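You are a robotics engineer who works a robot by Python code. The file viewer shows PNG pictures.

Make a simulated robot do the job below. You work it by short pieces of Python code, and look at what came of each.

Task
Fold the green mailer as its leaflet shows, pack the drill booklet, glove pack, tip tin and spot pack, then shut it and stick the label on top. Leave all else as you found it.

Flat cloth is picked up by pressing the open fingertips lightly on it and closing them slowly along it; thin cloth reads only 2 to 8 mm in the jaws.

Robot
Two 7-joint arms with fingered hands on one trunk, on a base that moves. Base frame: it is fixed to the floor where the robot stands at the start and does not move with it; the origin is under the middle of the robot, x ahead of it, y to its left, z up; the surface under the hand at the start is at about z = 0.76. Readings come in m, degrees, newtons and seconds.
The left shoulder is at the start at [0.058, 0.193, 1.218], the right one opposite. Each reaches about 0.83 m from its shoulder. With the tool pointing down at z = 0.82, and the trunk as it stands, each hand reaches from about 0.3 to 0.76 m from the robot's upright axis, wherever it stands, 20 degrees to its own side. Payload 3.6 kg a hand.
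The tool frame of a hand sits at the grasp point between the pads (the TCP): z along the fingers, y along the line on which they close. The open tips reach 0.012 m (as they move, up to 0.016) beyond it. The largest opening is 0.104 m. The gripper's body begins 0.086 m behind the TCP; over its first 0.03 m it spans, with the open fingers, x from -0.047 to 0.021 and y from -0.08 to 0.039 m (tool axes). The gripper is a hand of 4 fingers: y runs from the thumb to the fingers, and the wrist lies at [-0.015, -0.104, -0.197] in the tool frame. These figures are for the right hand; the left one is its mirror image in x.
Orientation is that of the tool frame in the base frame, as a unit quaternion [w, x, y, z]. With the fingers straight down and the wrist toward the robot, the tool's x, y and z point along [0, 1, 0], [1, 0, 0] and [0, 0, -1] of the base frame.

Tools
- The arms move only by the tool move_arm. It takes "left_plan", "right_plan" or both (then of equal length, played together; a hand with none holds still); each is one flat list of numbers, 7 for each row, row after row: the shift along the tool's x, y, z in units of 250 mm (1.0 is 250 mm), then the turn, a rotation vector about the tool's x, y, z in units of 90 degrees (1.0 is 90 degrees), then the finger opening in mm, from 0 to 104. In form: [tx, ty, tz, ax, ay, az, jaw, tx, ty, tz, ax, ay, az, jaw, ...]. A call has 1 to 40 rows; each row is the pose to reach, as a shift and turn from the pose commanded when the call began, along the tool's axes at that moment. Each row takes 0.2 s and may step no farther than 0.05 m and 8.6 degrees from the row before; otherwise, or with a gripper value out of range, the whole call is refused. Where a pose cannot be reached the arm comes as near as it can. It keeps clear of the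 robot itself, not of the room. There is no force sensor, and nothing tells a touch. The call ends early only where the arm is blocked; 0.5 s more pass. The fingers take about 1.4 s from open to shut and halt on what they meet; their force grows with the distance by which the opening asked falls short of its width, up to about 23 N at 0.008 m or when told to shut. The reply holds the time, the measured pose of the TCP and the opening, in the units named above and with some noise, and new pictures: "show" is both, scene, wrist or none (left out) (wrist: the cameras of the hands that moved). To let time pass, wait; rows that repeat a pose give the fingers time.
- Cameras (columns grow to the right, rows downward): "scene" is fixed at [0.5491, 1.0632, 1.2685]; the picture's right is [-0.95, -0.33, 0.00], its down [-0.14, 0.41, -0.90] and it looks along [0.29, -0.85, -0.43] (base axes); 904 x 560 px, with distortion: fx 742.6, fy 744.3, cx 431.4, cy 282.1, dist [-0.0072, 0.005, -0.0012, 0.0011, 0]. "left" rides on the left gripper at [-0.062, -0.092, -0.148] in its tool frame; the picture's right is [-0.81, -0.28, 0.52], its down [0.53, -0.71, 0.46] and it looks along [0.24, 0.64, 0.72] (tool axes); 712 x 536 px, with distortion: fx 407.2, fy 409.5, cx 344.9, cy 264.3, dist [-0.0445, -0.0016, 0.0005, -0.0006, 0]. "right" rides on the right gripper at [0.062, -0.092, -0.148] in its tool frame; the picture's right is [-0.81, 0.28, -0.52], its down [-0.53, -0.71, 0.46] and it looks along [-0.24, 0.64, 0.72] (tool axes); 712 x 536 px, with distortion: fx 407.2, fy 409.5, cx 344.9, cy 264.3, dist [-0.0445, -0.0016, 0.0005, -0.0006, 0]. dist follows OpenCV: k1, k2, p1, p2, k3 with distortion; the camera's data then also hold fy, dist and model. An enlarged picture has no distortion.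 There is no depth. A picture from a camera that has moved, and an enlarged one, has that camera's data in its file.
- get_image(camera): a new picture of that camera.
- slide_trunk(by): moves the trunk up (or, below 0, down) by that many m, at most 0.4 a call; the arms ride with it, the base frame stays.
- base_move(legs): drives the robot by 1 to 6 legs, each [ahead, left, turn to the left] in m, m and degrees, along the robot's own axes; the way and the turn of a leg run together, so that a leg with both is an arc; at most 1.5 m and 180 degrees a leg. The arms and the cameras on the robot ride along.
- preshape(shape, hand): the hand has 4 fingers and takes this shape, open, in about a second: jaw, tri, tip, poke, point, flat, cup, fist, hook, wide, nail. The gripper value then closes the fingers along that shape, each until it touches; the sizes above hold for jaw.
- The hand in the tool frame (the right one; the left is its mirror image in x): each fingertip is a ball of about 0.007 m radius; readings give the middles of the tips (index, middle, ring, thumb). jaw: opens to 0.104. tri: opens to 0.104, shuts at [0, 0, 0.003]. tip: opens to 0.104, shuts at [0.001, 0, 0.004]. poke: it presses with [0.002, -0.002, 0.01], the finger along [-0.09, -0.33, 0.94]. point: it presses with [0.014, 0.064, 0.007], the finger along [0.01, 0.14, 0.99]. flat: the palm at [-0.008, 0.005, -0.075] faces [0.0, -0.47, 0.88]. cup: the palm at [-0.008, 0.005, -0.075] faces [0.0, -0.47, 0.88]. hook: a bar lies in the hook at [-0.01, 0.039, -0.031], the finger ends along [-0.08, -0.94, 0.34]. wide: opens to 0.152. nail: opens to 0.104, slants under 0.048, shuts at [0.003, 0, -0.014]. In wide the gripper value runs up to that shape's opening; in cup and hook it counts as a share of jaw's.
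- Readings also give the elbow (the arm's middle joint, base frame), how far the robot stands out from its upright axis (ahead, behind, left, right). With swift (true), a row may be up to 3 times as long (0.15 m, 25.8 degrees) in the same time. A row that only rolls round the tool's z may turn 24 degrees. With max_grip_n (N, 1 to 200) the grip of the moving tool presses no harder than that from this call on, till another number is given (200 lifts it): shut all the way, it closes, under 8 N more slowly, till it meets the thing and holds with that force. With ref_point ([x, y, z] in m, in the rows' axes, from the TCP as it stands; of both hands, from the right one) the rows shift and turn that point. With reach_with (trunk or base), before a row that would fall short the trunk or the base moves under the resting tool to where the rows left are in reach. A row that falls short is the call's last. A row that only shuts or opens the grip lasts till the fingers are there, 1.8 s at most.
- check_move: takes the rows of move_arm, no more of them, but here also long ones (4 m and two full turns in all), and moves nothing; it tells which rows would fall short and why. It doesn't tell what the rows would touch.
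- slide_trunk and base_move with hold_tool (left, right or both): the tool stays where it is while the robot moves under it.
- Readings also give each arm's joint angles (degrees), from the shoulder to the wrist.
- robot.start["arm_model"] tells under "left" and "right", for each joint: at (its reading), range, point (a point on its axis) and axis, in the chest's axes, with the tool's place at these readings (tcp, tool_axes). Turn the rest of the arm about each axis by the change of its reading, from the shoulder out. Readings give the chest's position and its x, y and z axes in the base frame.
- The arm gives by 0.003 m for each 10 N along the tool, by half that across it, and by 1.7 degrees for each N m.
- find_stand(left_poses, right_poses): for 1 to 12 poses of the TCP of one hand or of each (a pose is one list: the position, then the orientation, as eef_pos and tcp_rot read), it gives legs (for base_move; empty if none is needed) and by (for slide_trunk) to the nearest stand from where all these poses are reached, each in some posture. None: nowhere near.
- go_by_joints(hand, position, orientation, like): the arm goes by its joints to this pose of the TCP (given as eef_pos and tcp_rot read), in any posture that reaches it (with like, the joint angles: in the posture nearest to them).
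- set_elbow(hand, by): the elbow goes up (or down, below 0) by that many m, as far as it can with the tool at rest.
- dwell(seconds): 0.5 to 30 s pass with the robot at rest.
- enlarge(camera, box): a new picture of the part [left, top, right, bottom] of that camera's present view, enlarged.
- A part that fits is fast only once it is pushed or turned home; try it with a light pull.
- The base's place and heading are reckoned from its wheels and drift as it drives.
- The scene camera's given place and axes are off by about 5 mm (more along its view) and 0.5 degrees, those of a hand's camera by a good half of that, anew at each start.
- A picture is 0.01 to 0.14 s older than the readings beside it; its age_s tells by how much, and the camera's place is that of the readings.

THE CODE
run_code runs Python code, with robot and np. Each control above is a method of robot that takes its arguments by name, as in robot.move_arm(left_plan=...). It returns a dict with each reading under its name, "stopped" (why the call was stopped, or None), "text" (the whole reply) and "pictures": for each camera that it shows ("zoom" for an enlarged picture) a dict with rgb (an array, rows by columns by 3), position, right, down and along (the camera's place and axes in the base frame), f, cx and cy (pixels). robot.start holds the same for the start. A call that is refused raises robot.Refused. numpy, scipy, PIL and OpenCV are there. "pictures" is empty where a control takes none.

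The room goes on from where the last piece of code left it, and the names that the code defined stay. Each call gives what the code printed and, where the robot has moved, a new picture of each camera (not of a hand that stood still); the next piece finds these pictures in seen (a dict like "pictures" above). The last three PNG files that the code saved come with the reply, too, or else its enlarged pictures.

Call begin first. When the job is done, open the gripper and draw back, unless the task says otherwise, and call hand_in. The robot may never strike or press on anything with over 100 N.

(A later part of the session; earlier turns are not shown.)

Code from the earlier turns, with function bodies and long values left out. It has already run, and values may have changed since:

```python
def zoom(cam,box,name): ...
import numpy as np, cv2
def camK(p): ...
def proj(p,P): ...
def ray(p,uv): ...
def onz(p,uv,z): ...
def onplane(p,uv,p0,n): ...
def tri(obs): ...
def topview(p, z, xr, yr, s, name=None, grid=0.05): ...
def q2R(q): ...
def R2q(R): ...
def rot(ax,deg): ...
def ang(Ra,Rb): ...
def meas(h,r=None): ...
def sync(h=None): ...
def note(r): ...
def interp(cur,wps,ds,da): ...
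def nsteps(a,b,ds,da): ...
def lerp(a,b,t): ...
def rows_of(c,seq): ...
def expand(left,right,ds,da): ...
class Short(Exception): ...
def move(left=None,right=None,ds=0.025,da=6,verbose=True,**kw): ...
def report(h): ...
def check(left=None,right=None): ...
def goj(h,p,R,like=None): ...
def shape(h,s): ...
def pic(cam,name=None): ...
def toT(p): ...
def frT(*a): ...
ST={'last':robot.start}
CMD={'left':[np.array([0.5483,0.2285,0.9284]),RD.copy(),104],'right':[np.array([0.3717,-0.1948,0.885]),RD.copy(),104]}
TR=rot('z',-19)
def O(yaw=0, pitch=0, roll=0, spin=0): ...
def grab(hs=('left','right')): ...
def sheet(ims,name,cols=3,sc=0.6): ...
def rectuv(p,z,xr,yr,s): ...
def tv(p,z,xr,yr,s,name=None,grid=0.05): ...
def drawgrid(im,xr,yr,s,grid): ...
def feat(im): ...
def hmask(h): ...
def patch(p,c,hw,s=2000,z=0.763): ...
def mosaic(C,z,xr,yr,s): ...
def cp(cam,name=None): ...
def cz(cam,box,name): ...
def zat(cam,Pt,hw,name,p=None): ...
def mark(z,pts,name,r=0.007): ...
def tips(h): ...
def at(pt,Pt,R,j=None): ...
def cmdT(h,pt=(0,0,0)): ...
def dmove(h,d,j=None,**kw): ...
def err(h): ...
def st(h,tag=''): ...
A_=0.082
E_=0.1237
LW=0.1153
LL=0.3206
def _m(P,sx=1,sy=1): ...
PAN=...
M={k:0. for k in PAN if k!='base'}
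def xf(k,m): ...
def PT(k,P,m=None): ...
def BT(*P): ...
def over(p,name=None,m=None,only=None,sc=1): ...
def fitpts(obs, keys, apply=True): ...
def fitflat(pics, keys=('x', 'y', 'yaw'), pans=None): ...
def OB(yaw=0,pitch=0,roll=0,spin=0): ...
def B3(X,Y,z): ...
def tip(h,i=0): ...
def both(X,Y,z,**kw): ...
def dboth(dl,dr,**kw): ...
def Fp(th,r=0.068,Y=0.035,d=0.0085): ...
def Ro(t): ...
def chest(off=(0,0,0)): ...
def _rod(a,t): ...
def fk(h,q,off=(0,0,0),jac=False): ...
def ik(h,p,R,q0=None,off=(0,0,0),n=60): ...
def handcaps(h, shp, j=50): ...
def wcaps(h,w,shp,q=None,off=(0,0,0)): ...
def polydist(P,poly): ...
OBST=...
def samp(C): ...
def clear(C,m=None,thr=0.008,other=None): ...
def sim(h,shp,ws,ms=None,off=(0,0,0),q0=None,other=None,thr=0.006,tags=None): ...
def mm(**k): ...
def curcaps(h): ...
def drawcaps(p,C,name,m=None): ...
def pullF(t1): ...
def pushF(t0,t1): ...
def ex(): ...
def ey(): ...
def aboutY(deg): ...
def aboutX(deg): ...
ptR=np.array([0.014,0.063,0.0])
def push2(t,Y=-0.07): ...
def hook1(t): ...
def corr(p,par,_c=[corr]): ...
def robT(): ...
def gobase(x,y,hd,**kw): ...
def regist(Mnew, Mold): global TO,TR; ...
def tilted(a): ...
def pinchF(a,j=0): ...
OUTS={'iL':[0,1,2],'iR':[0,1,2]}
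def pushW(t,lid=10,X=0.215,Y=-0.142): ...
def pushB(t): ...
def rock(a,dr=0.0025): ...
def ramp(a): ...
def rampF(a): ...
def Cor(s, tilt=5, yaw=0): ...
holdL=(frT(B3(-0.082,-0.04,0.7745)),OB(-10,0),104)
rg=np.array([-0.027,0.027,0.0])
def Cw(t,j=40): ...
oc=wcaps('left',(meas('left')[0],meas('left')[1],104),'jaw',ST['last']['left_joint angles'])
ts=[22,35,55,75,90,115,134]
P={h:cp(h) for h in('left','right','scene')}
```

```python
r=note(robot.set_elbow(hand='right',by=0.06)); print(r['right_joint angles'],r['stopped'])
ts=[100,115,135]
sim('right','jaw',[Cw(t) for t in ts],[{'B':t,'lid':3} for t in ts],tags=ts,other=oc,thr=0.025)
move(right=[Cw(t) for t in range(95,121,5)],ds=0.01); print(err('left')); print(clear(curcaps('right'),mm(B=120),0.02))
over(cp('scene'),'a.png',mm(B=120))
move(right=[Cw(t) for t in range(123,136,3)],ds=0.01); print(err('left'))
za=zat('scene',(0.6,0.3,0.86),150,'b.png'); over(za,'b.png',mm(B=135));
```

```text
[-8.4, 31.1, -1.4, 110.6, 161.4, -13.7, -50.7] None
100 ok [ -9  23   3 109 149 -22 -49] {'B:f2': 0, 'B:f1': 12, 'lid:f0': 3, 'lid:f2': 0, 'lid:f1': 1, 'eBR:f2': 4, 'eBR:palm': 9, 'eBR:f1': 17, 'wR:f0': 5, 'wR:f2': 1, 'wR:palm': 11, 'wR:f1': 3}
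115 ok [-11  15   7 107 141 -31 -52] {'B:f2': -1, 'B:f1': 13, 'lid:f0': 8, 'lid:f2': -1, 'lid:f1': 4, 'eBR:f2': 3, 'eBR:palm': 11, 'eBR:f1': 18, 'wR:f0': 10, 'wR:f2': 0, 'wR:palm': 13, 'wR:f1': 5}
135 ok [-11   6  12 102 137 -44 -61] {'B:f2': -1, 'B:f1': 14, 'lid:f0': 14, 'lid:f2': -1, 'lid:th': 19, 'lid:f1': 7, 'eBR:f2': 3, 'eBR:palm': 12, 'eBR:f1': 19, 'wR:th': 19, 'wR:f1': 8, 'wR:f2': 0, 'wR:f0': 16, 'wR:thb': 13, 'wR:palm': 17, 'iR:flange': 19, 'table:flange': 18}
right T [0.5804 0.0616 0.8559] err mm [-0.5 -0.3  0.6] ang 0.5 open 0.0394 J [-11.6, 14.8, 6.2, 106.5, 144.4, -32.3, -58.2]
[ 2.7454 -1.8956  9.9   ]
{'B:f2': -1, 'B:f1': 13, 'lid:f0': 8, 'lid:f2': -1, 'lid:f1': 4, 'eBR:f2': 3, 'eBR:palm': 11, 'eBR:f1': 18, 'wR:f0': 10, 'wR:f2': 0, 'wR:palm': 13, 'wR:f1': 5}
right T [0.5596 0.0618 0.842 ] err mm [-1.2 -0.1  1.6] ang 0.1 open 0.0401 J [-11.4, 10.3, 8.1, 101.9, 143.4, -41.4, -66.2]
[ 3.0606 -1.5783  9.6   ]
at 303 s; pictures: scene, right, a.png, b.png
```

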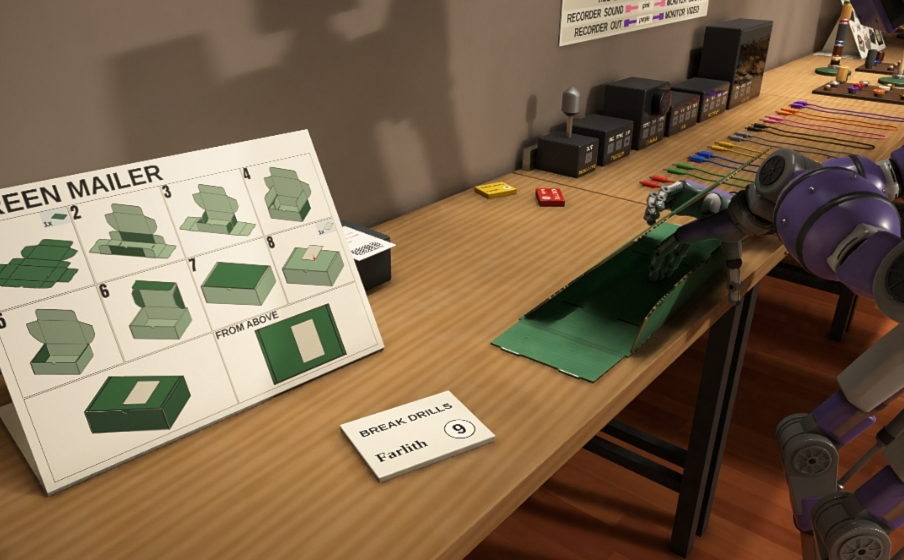

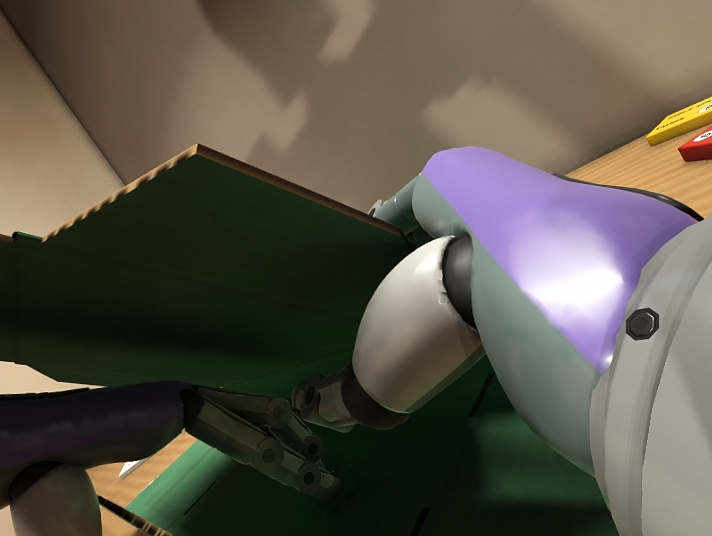

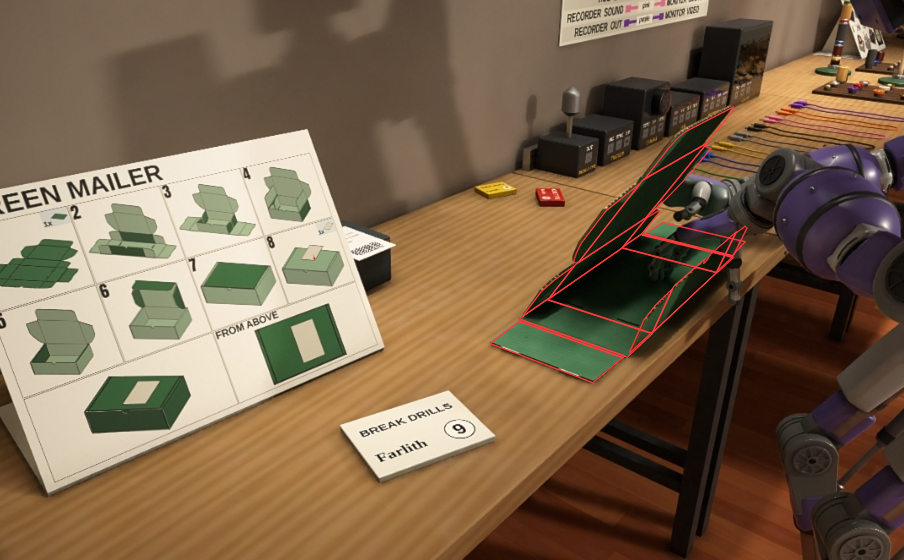

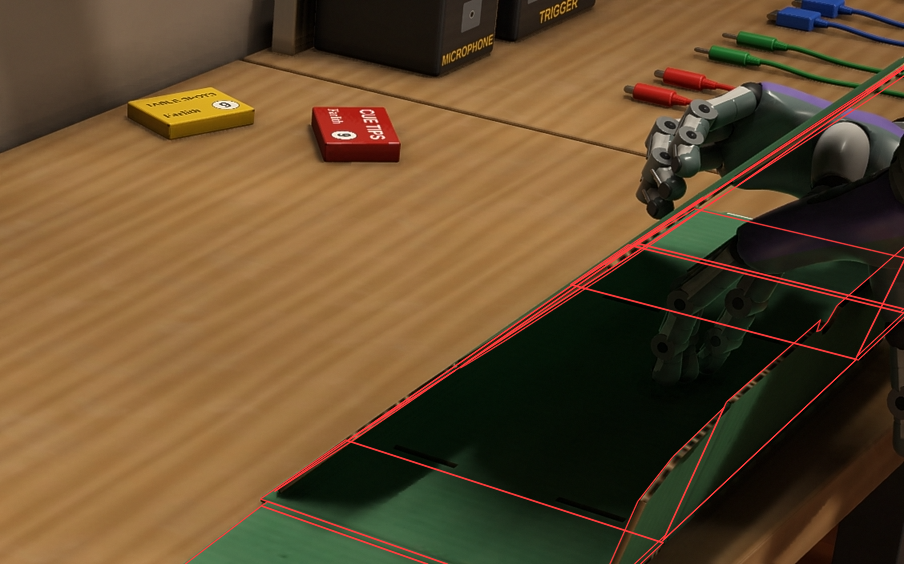

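```python
robot.dwell(seconds=2)
move(right=[Cw(t) for t in range(130,79,-5)],ds=0.012)
robot.dwell(seconds=1)
za=zat('scene',(0.62,0.3,0.9),170,'b.png'); over(za,'b.png',mm(B=90));
```

```text
right T [0.6471 0.0614 0.8712] err mm [-0.6 -0.2 -0.5] ang 0.5 open 0.0401 J [-6.1, 36.6, -3.2, 112.2, 142.9, -6.3, -19.2]
at 312 s; pictures: scene, right, b.png
```

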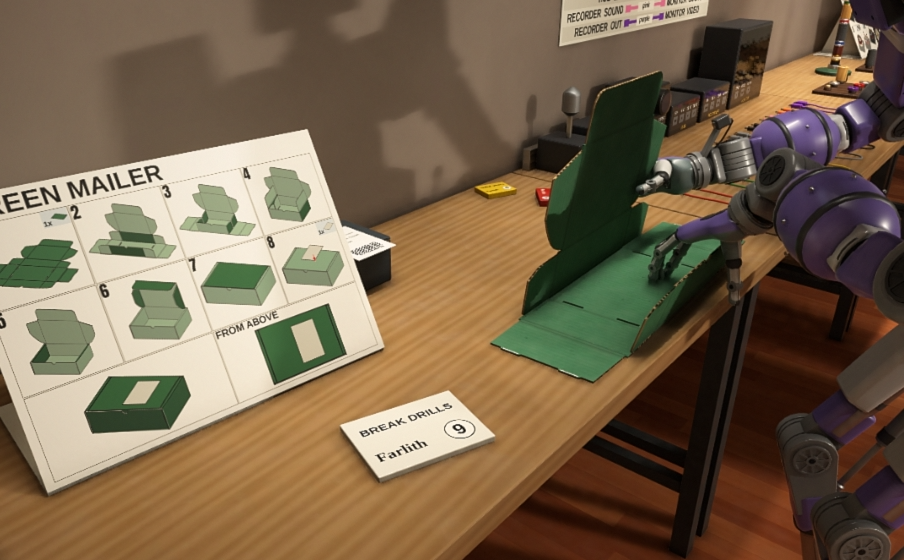

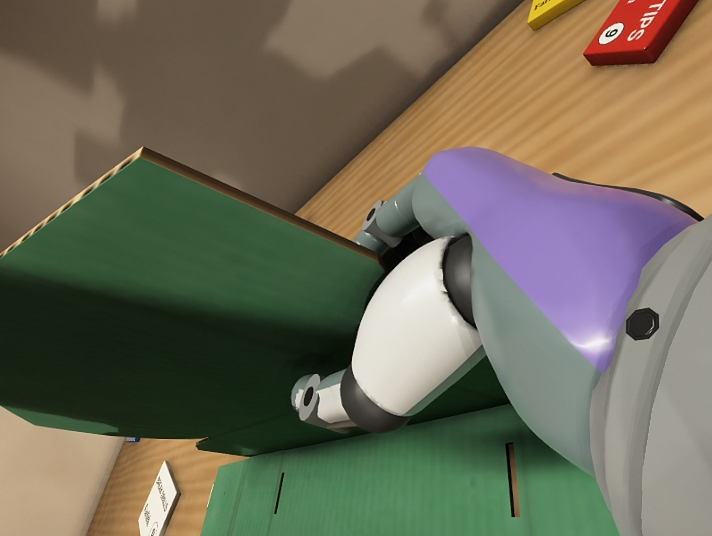

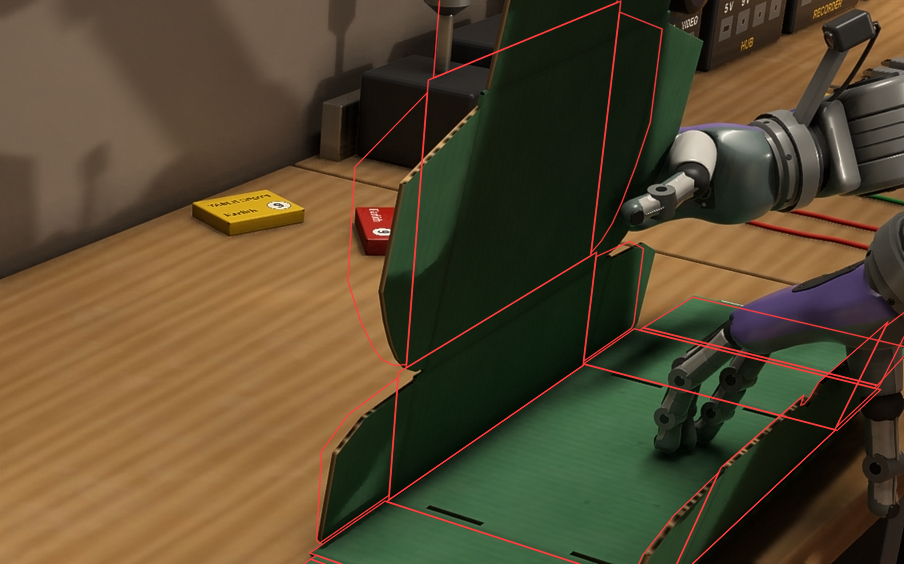

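```python
fitpts([(za,'eBL',(0.141,0.2),(332,455)),(za,'B',(0.16,E_),(415,371)),(za,'wL',(0.291,0.184),(402,184)),(za,'lid',(LL,LW),(484,92)),(za,'wR',(0.291,-0.184),(702,40))],['B','lid','wR'])
th=np.array([0.0,-0.027,0.004])
def Tw(b,l,X=0.255,d=0.0085): return at(th,PT('lid',(X,-0.112,d),mm(B=b,lid=l)),Cor(b+l,4),40)
path=[Tw(98,0,0.20,0.02),Tw(98,0,0.255,0.02)]+[Tw(b,l) for b,l in((97,0),(88,0),(80,-2),(74,-5),(68,-8))]
sim('right','jaw',path,[{},{},{},{'B':88},{'B':80,'lid':-2},{'B':74,'lid':-5},{'B':68,'lid':-8}],thr=0.008)
move(right=path,ds=0.012)
za=zat('scene',(0.62,0.3,0.9),170,'a.png'); over(za,'a.png',mm(B=68,lid=-8))
move(right=[Tw(b,l) for b,l in((74,-8),(80,-8),(86,-6))],ds=0.012)
zb=zat('scene',(0.62,0.3,0.9),170,'b.png'); over(zb,'b.png',mm(B=79,lid=-8));
```

```text
{'B': 96.6228, 'lid': 1.603, 'wR': -0.6068} res mm [ 0.2 -0.1 -1.5  3.3  0.5 -1.6 -0.3  1.1  0.5 -1.5]
0 ok [ -5  18  10 107 132 -29 -33] {}
1 ok [-10  24  10 119 129 -20 -23] {}
2 ok [ -8  25   9 118 127 -19 -18] {'lid:th': -2, 'wR:th': -2, 'wR:thb': 1}
3 ok [ -5  37   4 117 126  -9  -3] {'lid:th': -3, 'wR:th': -3, 'wR:thb': 0}
4 ok [ -1  51  -4 115 127  -1  14] {'lid:th': -1, 'wR:th': 0, 'wR:thb': 4}
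5 ok [  6  61 -13 112 129   3  27] {'lid:th': -1, 'wR:th': 0, 'wR:thb': 5}
6 ok [ 18  68 -27 108 130   4  40] {'lid:th': -1, 'wR:th': 0, 'wR:thb': 6}
right T [0.7395 0.0542 0.9087] err mm [-0.4 -0.6  0.7] ang 0.4 open 0.04 J [16.5, 67.2, -25.2, 108.2, 148.5, 3.3, 21.1]
right T [0.6853 0.0553 0.9299] err mm [-2.1 -0.7 -0.8] ang 0.5 open 0.0411 J [-3.6, 48.1, -1.8, 116.7, 128.5, -0.9, 7.6]
at 322 s; pictures: scene, right, a.png, b.png
```

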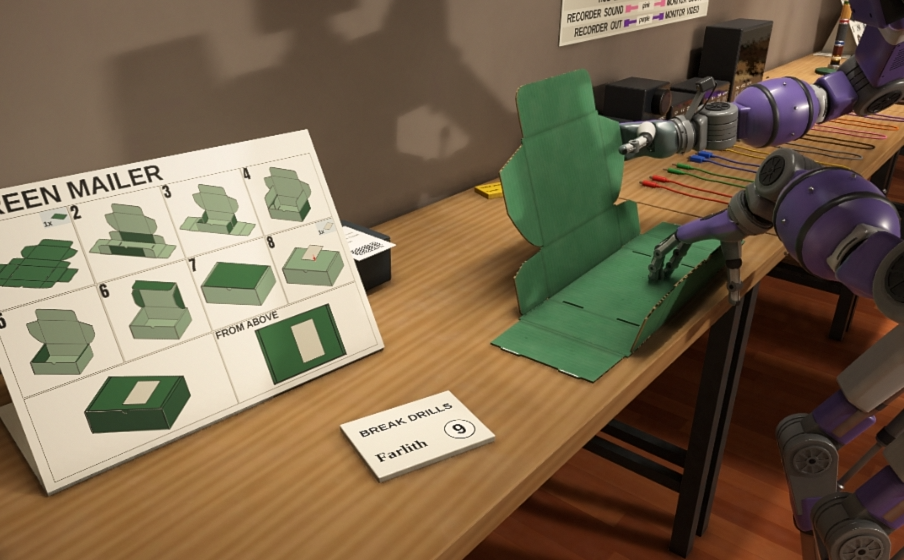

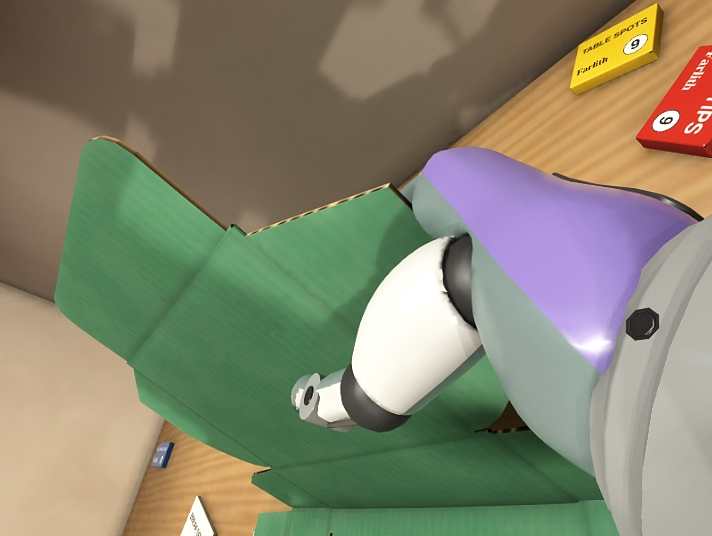

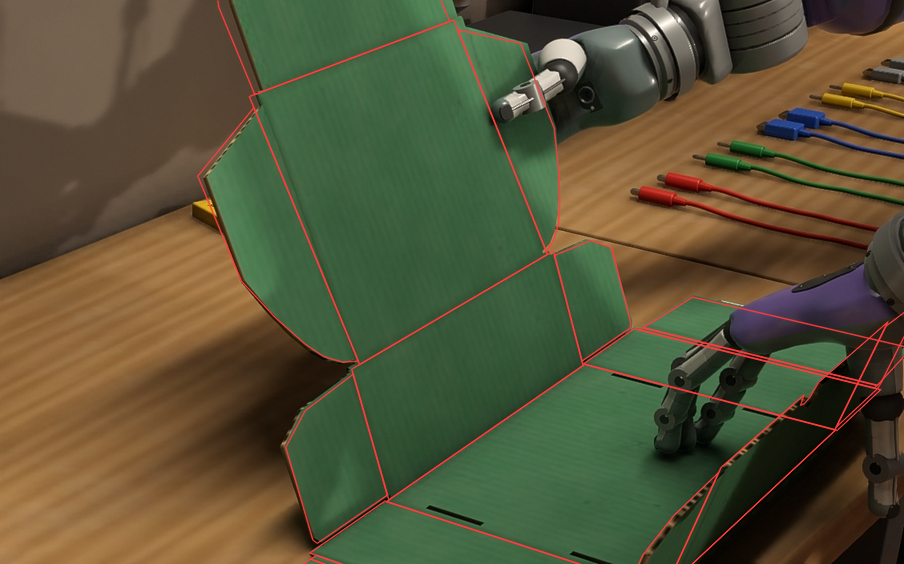

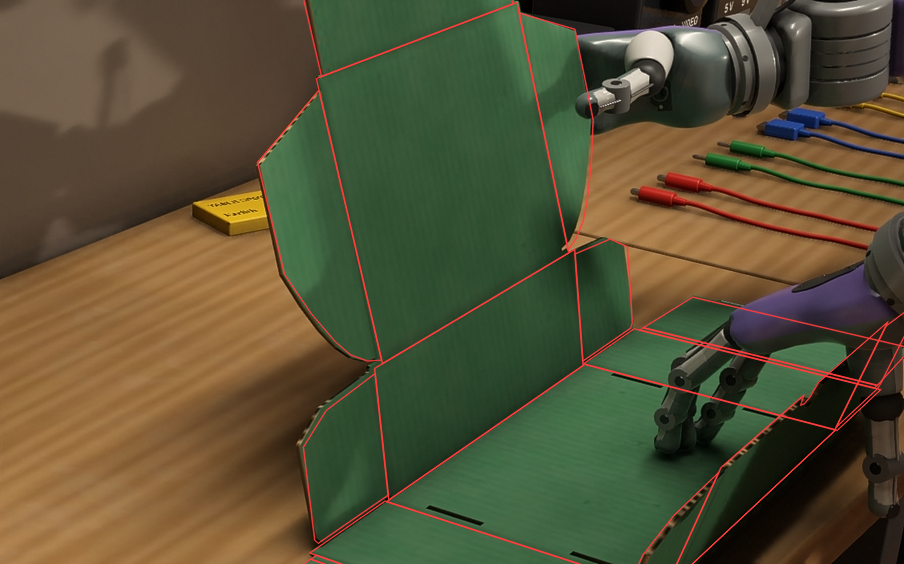

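```python
def Cw2(t):
    return at(rg,PT('B',(0.158,-0.112,-0.0085),mm(B=t)),Cor(t-12,4),40)
sim('right','jaw',[Cw2(68),Cw2(89)],[{'B':77,'lid':-6},{'B':89,'lid':-6}],thr=0.008)
move(right=[Cw2(68)],ds=0.015)
move(right=[Cw2(t) for t in (74,79,84,89)],ds=0.008)
za=zat('scene',(0.62,0.3,0.9),170,'a.png'); over(za,'a.png',mm(B=88,lid=-6))
move(right=[Cw2(t) for t in (84,78)],ds=0.008); robot.dwell(seconds=3)
zb=zat('scene',(0.62,0.3,0.9),170,'b.png'); over(zb,'b.png',mm(B=88,lid=-6));
```

```text
0 ok [  8  63 -27 113 132   9  34] {'eBR:palm': 4}
1 ok [ -8  30   1 113 111 -12  11] {'B:f2': -1, 'lid:f0': 4, 'lid:f2': 0, 'lid:f1': 2, 'eBR:f2': 3, 'eBR:palm': 1, 'wR:f0': 5, 'wR:f2': 2, 'wR:f1': 3}
right T [0.6752 0.062  0.8672] err mm [-1.1 -1.1  0.2] ang 0.3 open 0.0411 J [6.2, 61.5, -23.2, 113.1, 143.7, 7.6, 20.1]
right T [0.6358 0.0628 0.8696] err mm [-1.1 -0.4 -0.8] ang 0.2 open 0.0411 J [-8.0, 33.2, -1.1, 113.6, 121.0, -8.1, 3.1]
right T [0.6574 0.0623 0.8696] err mm [-0.3 -0.9 -0.8] ang 0.5 open 0.0411 J [-2.3, 51.3, -13.1, 114.3, 130.0, 4.3, 16.4]
at 334 s; pictures: scene, right, a.png, b.png
```

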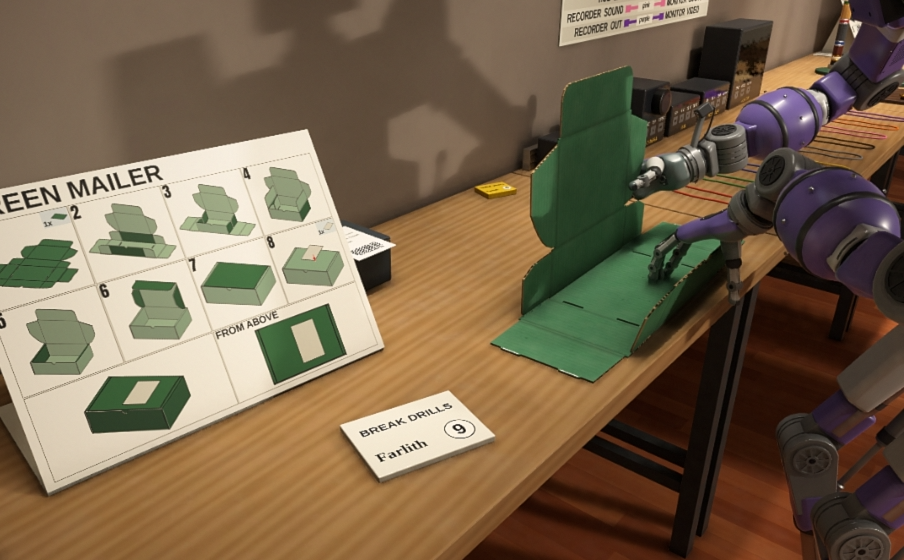

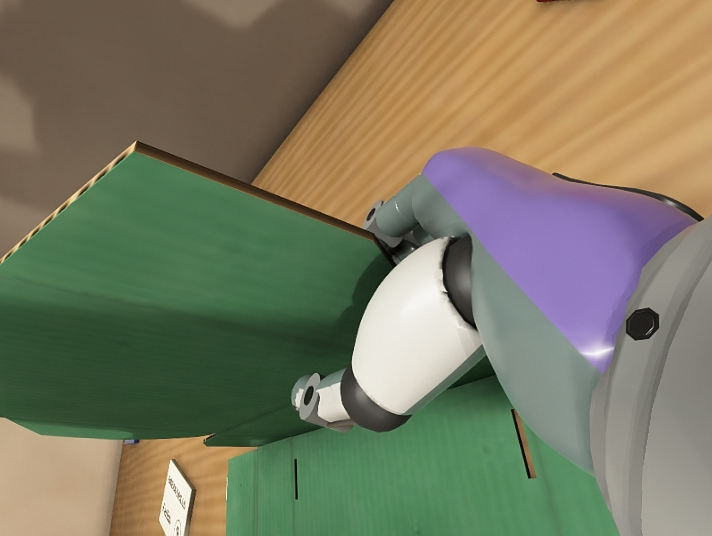

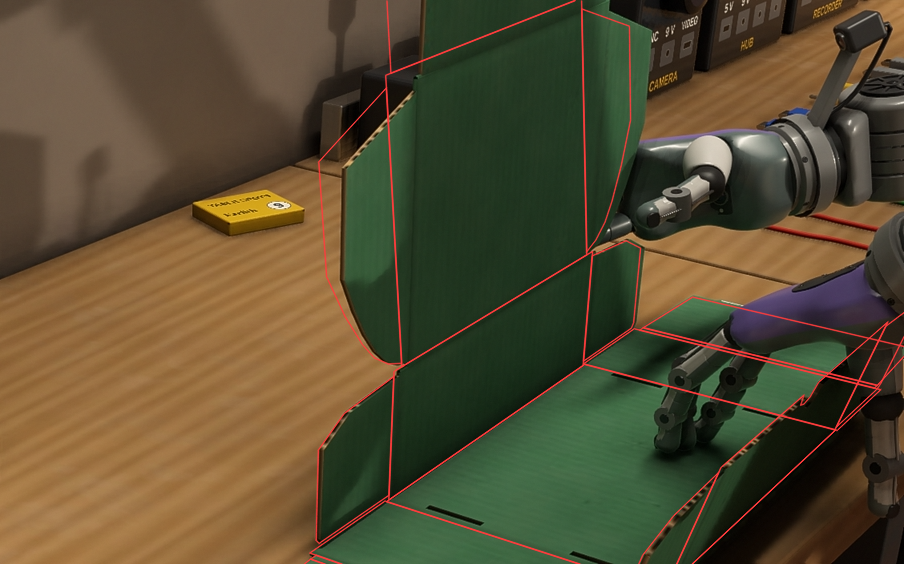

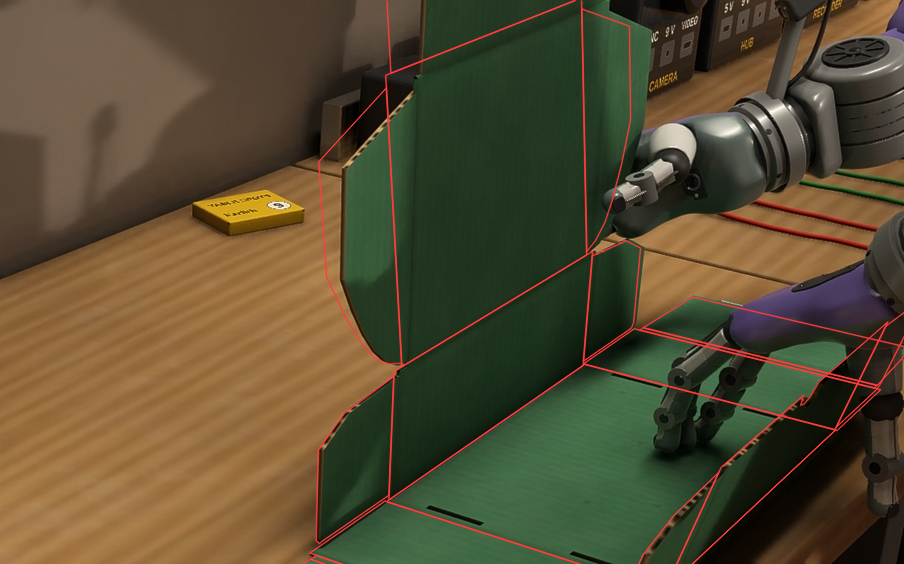

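```python
fitpts([(zb,'eBL',(0.141,0.2),(319,450)),(zb,'B',(0.16,E_),(396,371)),(zb,'wL',(0.291,0.184),(343,167)),(zb,'lid',(LL,LW),(417,76)),(zb,'wR',(0.291,-0.184),(650,28))],['B','lid','wR'])
dmove('right',(-0.008,-0.03,0),ds=0.01,verbose=False); dmove('right',(0,-0.09,0.03)); sync('right')
dmove('left',(0,0,0.02),ds=0.01); sync('left')
move(left=[(frT(B3(-0.07,0.03,0.787)),OB(-10),104)],ds=0.015)
move(left=[(frT(B3(-0.07,0.03,0.7695)),OB(-10),104)],ds=0.005); print(toT(tips('left')))
lib6=r'''
def mind(C,m,skip=(),other=None,pans=None):
    P,r,n=samp(C); best=(1,'')
    for k in (pans or PAN):
        R,t=xf(k,m); d=polydist((P-t)@R,PAN[k][3])-r-0.0012
        for kk,nn in skip:
            if kk==k: d[n==nn]+=0.012
        i=d.argmin()
        if d[i]<best[0]: best=(d[i],k+':'+n[i])
    for k,(lo,hi) in OBST.items():
        d=np.linalg.norm(np.maximum(np.maximum(np.array(lo)-P,P-np.array(hi)),0),axis=1)-r; i=d.argmin()
        if d[i]<best[0]: best=(d[i],k+':'+n[i])
    if other is not None:
        P2,r2,n2=other; d=(np.linalg.norm(P[::3,None]-P2[None,::3],axis=2)-r2[::3]).min(1)-r[::3]; i=d.argmin()
        if d[i]<best[0]: best=(d[i],'other:'+n[::3][i])
    return best
def nowcaps(h): return wcaps(h,(meas(h)[0],meas(h)[1],CMD[h][2]),ST['last'][h+'_shape'],ST['last'][h+'_joint angles'])
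'''
exec(lib6); open('/workdir/lib6.py','w').write(lib6)
def earpt(k,a,re=0.058,z=0.048,m=None,d=0.0085):
    m=dict(m or M); m[k]=a; sx=-1 if k[1]=='F' else 1; sy=1 if k[2]=='L' else -1
    return PT(k,(sx*(A_+z),sy*(E_+re),-d),m)
oc=samp(nowcaps('left'))
for k,ex_ in (('eFR',{}),('eBR',{'eFR':95})):
  for a in (0,30,60,90,115,135):
    res=[]
    for yaw in (45,60,75,90,105):
        for pt in (25,35,45):
            w=at(ptR,earpt(k,a),OB(yaw,pt),0); d,n=mind(wcaps('right',w,'point'),mm(**{k:a},**ex_),[(k,'f0')],oc); res.append((int(d*1000),yaw,pt,n))
    print(k,a,sorted(res)[::-1][:7])
```

```text
{'B': 88.8942, 'lid': -0.8029, 'wR': -1.504} res mm [ 0.2  0.  -0.3  0.3  0.6 -1.2 -0.5  0.9  0.1 -0.7]
right T [ 0.648  -0.0575  0.9021] err mm [-1.7 -0.7  1.7] ang 0.6 open 0.0411 J [-26.4, 42.1, 21.7, 115.1, 131.1, -20.5, 15.2]
left T [0.4821 0.1332 0.7873] err mm [ 1.1 -1.8  3.8] ang 0.5 open 0.096 J [47.6, 25.9, -75.1, 122.2, 5.9, -73.0, 42.1]
left T [0.4975 0.2049 0.7869] err mm [ 0.6  0.3 -0.1] ang 0.5 open 0.0963 J [51.4, 34.6, -70.1, 120.5, 16.2, -65.3, 37.0]
left T [0.4975 0.204  0.7729] err mm [ 0.6 -0.6  3.4] ang 1.0 open 0.0953 J [51.0, 34.7, -71.8, 118.5, 14.1, -62.0, 38.2]
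[[0.553  0.1883 0.7703]
 [0.5571 0.2059 0.7702]
 [0.5615 0.2204 0.7746]
 [0.4384 0.2152 0.7704]]
eFR 0 [(11, 75, 45, 'eFR:f0'), (11, 60, 45, 'eFR:f0'), (11, 60, 35, 'eFR:f0'), (11, 60, 25, 'eFR:f0'), (11, 45, 45, 'eFR:f0'), (11, 45, 35, 'eFR:f0'), (11, 45, 25, 'eFR:f0')]
eFR 30 [(11, 105, 45, 'eFR:f0'), (11, 90, 45, 'eFR:f0'), (11, 90, 35, 'eFR:f0'), (11, 90, 25, 'eFR:f0'), (11, 75, 45, 'eFR:f0'), (11, 75, 35, 'eFR:f0'), (11, 75, 25, 'eFR:f0')]
eFR 60 [(11, 105, 45, 'eFR:f0'), (11, 105, 35, 'eFR:f0'), (11, 105, 25, 'eFR:f0'), (11, 90, 45, 'eFR:f0'), (11, 90, 35, 'eFR:f0'), (11, 75, 45, 'eFR:f0'), (11, 60, 45, 'eFR:f0')]
eFR 90 [(11, 105, 45, 'eFR:f0'), (11, 105, 35, 'eFR:f0'), (11, 90, 45, 'eFR:f0'), (11, 75, 45, 'eFR:f0'), (11, 75, 35, 'eFR:f0'), (11, 60, 45, 'eFR:f0'), (11, 60, 35, 'eFR:f0')]
eFR 115 [(11, 105, 45, 'eFR:f0'), (11, 105, 35, 'eFR:f0'), (11, 90, 45, 'eFR:f0'), (11, 90, 35, 'eFR:f0'), (11, 90, 25, 'eFR:f0'), (11, 75, 45, 'eFR:f0'), (11, 75, 35, 'eFR:f0')]
eFR 135 [(11, 105, 45, 'eFR:f0'), (11, 105, 35, 'eFR:f0'), (11, 105, 25, 'eFR:f0'), (11, 90, 45, 'eFR:f0'), (11, 90, 35, 'eFR:f0'), (11, 90, 25, 'eFR:f0'), (11, 75, 45, 'eFR:f0')]
eBR 0 [(11, 105, 45, 'eBR:f0'), (11, 105, 35, 'eBR:f0'), (11, 105, 25, 'eBR:f0'), (11, 90, 45, 'eBR:f0'), (11, 90, 35, 'eBR:f0'), (11, 90, 25, 'eBR:f0'), (10, 75, 25, 'eBR:f0')]
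eBR 30 [(11, 105, 45, 'eBR:f0'), (11, 105, 35, 'eBR:f0'), (11, 105, 25, 'eBR:f0'), (11, 90, 45, 'eBR:f0'), (11, 90, 35, 'eBR:f0'), (11, 90, 25, 'eBR:f0'), (11, 75, 45, 'eBR:f0')]
eBR 60 [(11, 105, 45, 'eBR:f0'), (11, 105, 35, 'eBR:f0'), (11, 90, 45, 'eBR:f0'), (11, 90, 35, 'eBR:f0'), (11, 90, 25, 'eBR:f0'), (11, 75, 45, 'eBR:f0'), (11, 75, 35, 'eBR:f0')]
eBR 90 [(11, 105, 45, 'eBR:f0'), (11, 105, 35, 'eBR:f0'), (11, 90, 45, 'eBR:f0'), (11, 75, 45, 'eBR:f0'), (11, 75, 35, 'eBR:f0'), (11, 60, 45, 'eBR:f0'), (11, 60, 35, 'eBR:f0')]
eBR 115 [(11, 90, 45, 'eBR:f0'), (11, 90, 35, 'eBR:f0'), (11, 75, 45, 'eBR:f0'), (11, 60, 45, 'eBR:f0'), (10, 75, 35, 'eBR:f0'), (10, 75, 25, 'eBR:f0'), (10, 60, 35, 'eBR:f0')]
eBR 135 [(11, 75, 45, 'eBR:f0'), (11, 75, 35, 'eBR:f0'), (11, 60, 45, 'eBR:f0'), (11, 60, 35, 'eBR:f0'), (10, 60, 25, 'eBR:f0'), (9, 75, 25, 'wR:palm'), (4, 45, 25, 'eFR:th')]
at 344 s; pictures: scene, right, left
```

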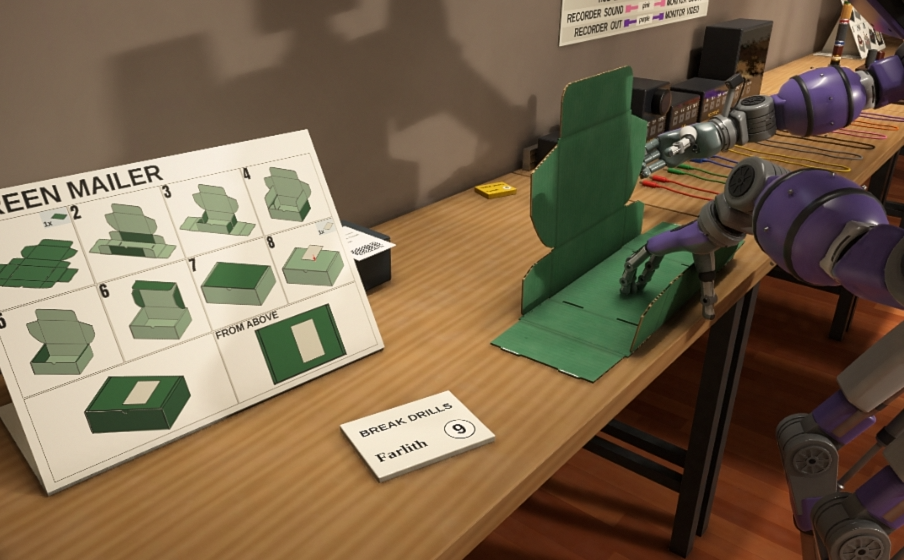

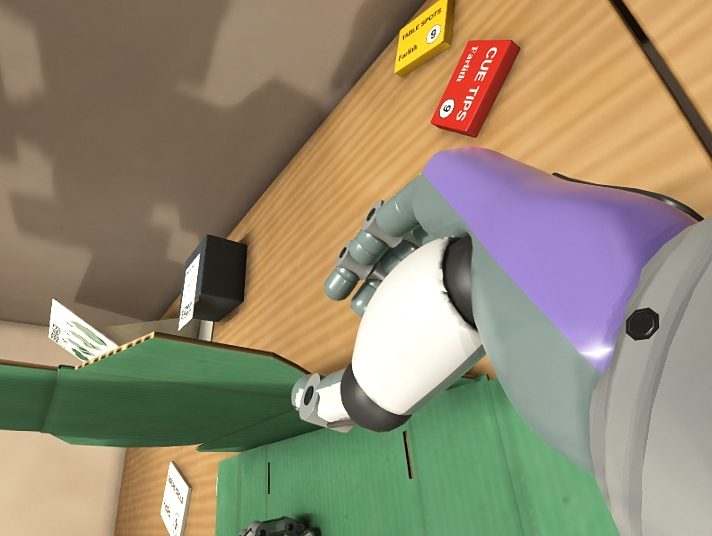

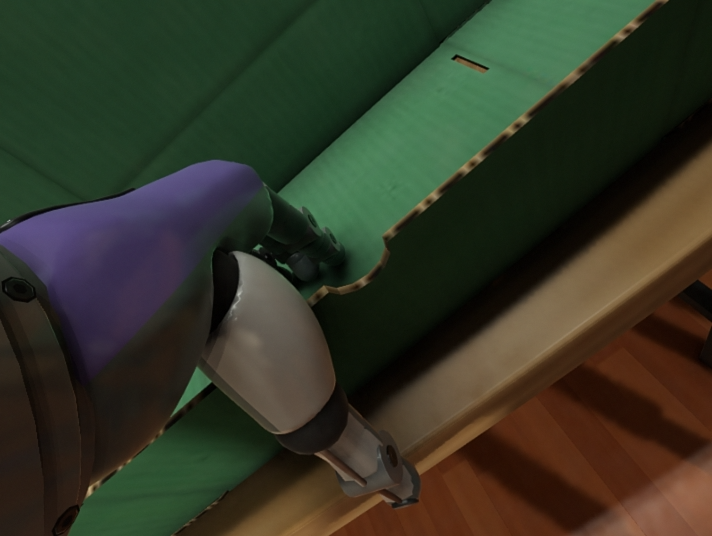

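```python
oc=nowcaps('left')
Re=OB(70,38)
w0=at(ptR,B3(-0.02,-0.27,0.90),Re,0); w1=at(ptR,B3(-0.135,-0.2,0.86),Re,0); w2=at(ptR,Fp(68,Y=-0.105,r=0.062),OB(55,35),0); w3=at(ptR,Fp(88,Y=-0.105,r=0.062),OB(55,35),0)
w4=at(ptR,earpt('eFR',-15,z=0.043,m=mm(F=87)),Re,0)
sim('right','point',[w0,w1,w2,w3,w4],[{},{},{},{'F':88},{'F':88}],other=oc,thr=0.012)
sim('right','point',[at(ptR,earpt('eFR',a,z=0.043,m=mm(F=87)),Re,0) for a in (0,45,90,135)],[{'F':87,'eFR':a} for a in (0,45,90,135)],other=oc,thr=0.012)
check(right=[w0,w1,w2,w3,w4]);
```

```text
0 ok [-22  12  50 113 116 -76 -90] {}
1 ok [ -34   -6   38  121  110  -72 -105] {}
2 ok [ -36   -9   13  124  101  -39 -110] {'F:f0': 8, 'eFR:curl1': 11, 'eFR:curl2': -4}
3 ok [ -34   -5   12  125   98  -36 -104] {'F:f0': -1, 'eFR:f0': 8, 'eFR:curl1': 5, 'eFR:curl2': -8}
4 ok [ -29    4   26  111  113  -60 -112] {}
0 ok [ -26    2   30  110  109  -65 -109] {'eFR:f0': -1}
1 ok [ -20    6   29  108  107  -62 -103] {'eFR:f0': -1}
2 ok [-15   7  24 109 102 -57 -98] {'eFR:f0': -1}
3 ok [-15   5  18 112  96 -52 -96] {'eFR:f0': -1}
every row is in reach
right fingertips at the last pose, as now bent (base frame): [[0.424, -0.175, 0.777], [0.437, -0.186, 0.777], [0.449, -0.198, 0.78], [0.401, -0.212, 0.743]]
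at 346 s; pictures: scene
```

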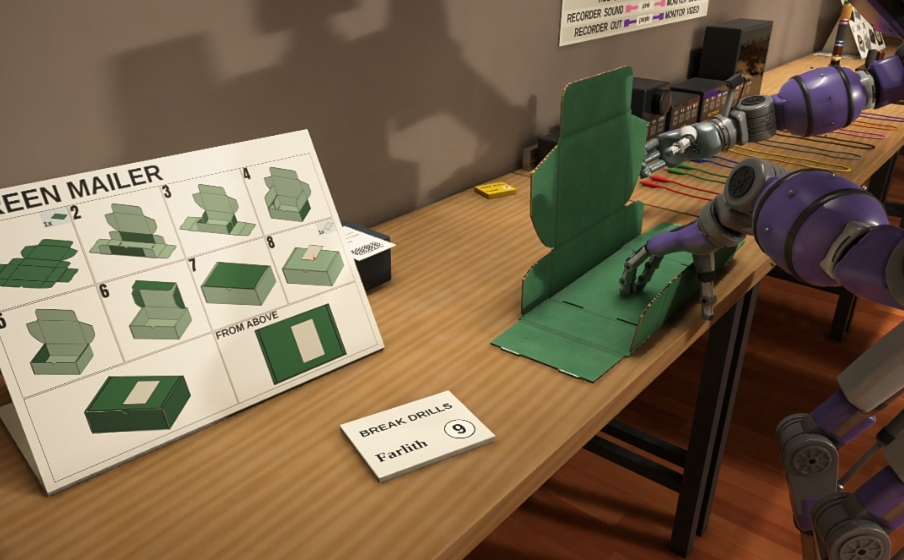

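```python
move(right=[(w0[0]+TR@[0.03,0,0.02],Re,40)],da=8); shape('right','point'); sync('right')
def eF(a,k='eFR',R=Re,F=None): return at(ptR if k[2]=='R' else ptR*[-1,1,1],earpt(k,a,z=0.043,m=mm(F=F or np.interp(a,[0,45],[M['F'],86]))),R,0)
s0=eF(-14)
move(right=[(s0[0]+TR@[0,-0.04,0.09],Re,0),(s0[0]+TR@[0,-0.03,0.0],Re,0),s0]); print(clear(nowcaps('right'),thr=0.012))
move(right=[eF(a) for a in range(0,91,10)],ds=0.012)
over(zat('scene',(0.54,0.04,0.8),80,'a.png'),'a.png',mm(F=86,eFR=90),only=['F','eFR','sR','base'])
move(right=[eF(a) for a in range(100,136,7)],ds=0.012)
over(cp('left'),'b.png',mm(F=86,eFR=135),only=['F','eFR','sR','base'])
move(right=[eF(a) for a in range(125,59,-13)],ds=0.012)
P={h:cp(h) for h in('left','right','scene')}
over(P['left'],'c.png',mm(F=86,eFR=90),only=['F','eFR','sR','base']);
```

```text
right T [ 0.5713 -0.1468  0.8785] err mm [ 2.4  0.5 -2.7] ang 0.5 open 0.0411 J [-21.8, 18.7, 48.4, 112.1, 118.5, -71.6, -87.5]
right point 0.0002 [[0.0137, 0.0635, 0.001], [-0.0102, -0.0089, -0.0519], [-0.0249, -0.0098, -0.0595], [0.0187, 0.0335, -0.0278]] None
right T [ 0.4441 -0.0547  0.7602] err mm [-1.9 -0.6  0.4] ang 0.4 open 0.0002 J [-33.1, 11.6, 19.1, 109.5, 121.6, -52.7, -118.8]
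{}
right T [ 0.5328 -0.0092  0.7718] err mm [-0.6  0.3  1.3] ang 0.3 open 0.0961 J [-20.6, 21.2, 13.4, 109.8, 116.7, -42.2, -104.4]
right T [0.5217 0.0341 0.7688] err mm [-1.3 -0.  -0.9] ang 0.3 open 0.0961 J [-18.5, 19.5, 6.9, 112.6, 110.0, -36.0, -100.9]
right T [ 0.5207 -0.0384  0.7704] err mm [-0.4 -1.2  0.8] ang 0.2 open 0.0961 J [-24.0, 19.9, 17.5, 108.8, 119.8, -46.7, -108.0]
at 366 s; pictures: scene, right, a.png, b.png, c.png
```

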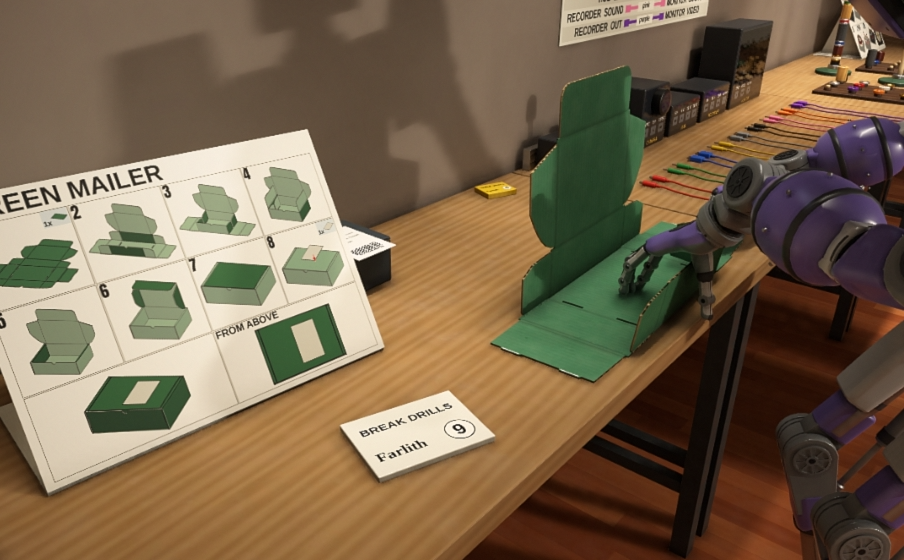

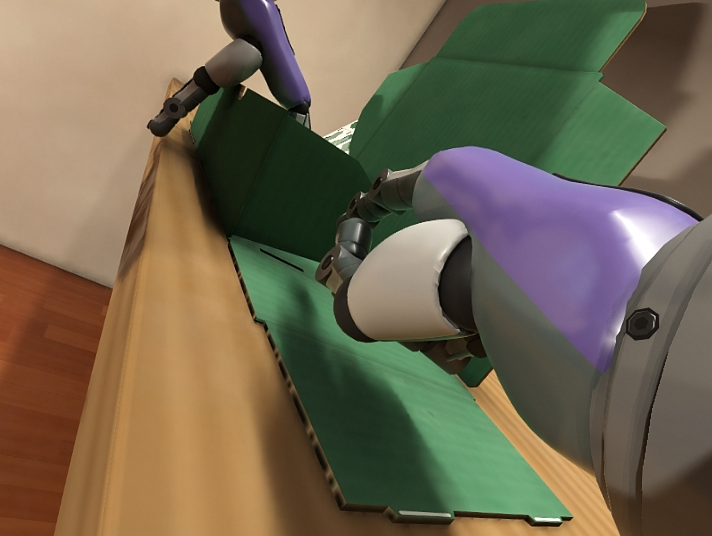

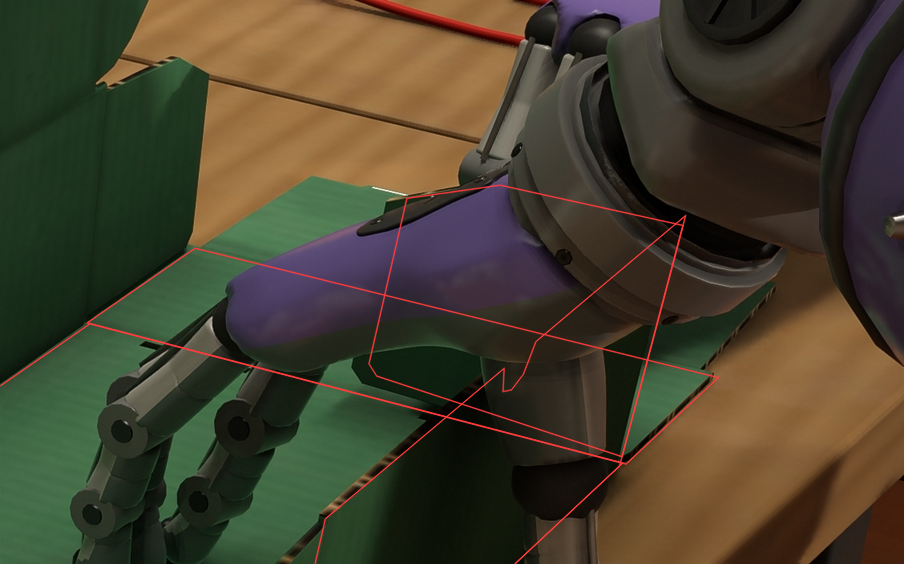

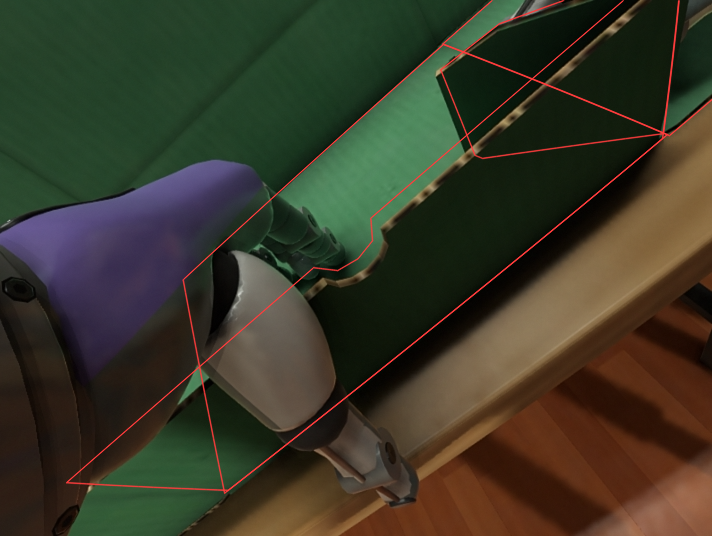

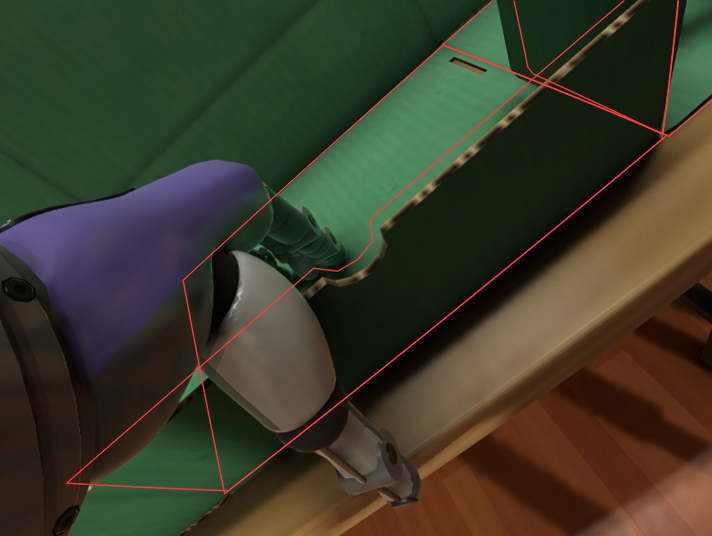

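```python
M.update(F=80,eFR=97)
def eB(a,k='eBR'):
    s=1 if k[2]=='R' else -1
    return at(ptR*[s,1,1],earpt(k,a,z=0.045),OB(s*np.interp(a,[0,60,135],[90,80,68]),40),0)
s0=eB(-14)
pre=[(CMD['right'][0]+TR@[0,-0.06,0.01],None,None),(s0[0]+TR@[0,-0.045,0.005],s0[1],0),s0]
pre[0]=(pre[0][0],CMD['right'][1],0)
sim('right','point',pre+[eB(a) for a in (0,30,60,90,115,135)],[{}]*3+[{'eBR':a} for a in (0,30,60,90,115,135)],other=oc,thr=0.01)
move(right=pre); 
move(right=[eB(a) for a in range(0,91,10)]+[eB(a) for a in range(100,136,7)],ds=0.012)
over(zat('scene',(0.6,0.08,0.8),100,'a.png'),'a.png',mm(eBR=135),only=['B','eBR','F','eFR','sR','base'])
move(right=[eB(a) for a in range(125,59,-13)],ds=0.012)
over(zat('scene',(0.6,0.08,0.8),100,'b.png'),'b.png',mm(eBR=95),only=['B','eBR','F','eFR','sR','base']);
```

```text
0 ok [ -26   18   28  105  122  -58 -109] {}
1 ok [  17   40   13   60  122  -85 -110] {}
2 ok [  18   36   11   65  118  -79 -107] {}
3 ok [  15   35   13   69  118  -79 -107] {'eBR:f0': 0}
4 ok [   4   31   18   81  117  -73 -104] {'eBR:f0': -1}
5 ok [  -3   25   20   91  115  -65 -102] {'eBR:f0': -1}
6 ok [ -6  20  19  98 111 -57 -99] {'eBR:f0': -1}
7 ok [ -7  17  16 102 107 -51 -97] {'eBR:f0': -1}
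8 ok [ -6  15  14 103 104 -46 -95] {'eBR:f0': -1}
right T [ 0.6821 -0.0539  0.7656] err mm [-0.9 -0.1 -0.8] ang 0.5 open 0.0961 J [17.3, 40.0, 5.1, 65.5, 124.8, -75.7, -108.8]
right T [0.5931 0.0347 0.7677] err mm [-2.6 -0.  -0. ] ang 0.2 open 0.0961 J [-7.9, 24.4, 6.3, 103.8, 115.5, -35.8, -100.0]
right T [ 0.6054 -0.0363  0.7684] err mm [-1.   0.4  0.7] ang 0.2 open 0.0961 J [-5.6, 32.1, 13.6, 91.5, 124.1, -58.1, -106.1]
at 380 s; pictures: scene, right, a.png, b.png
```

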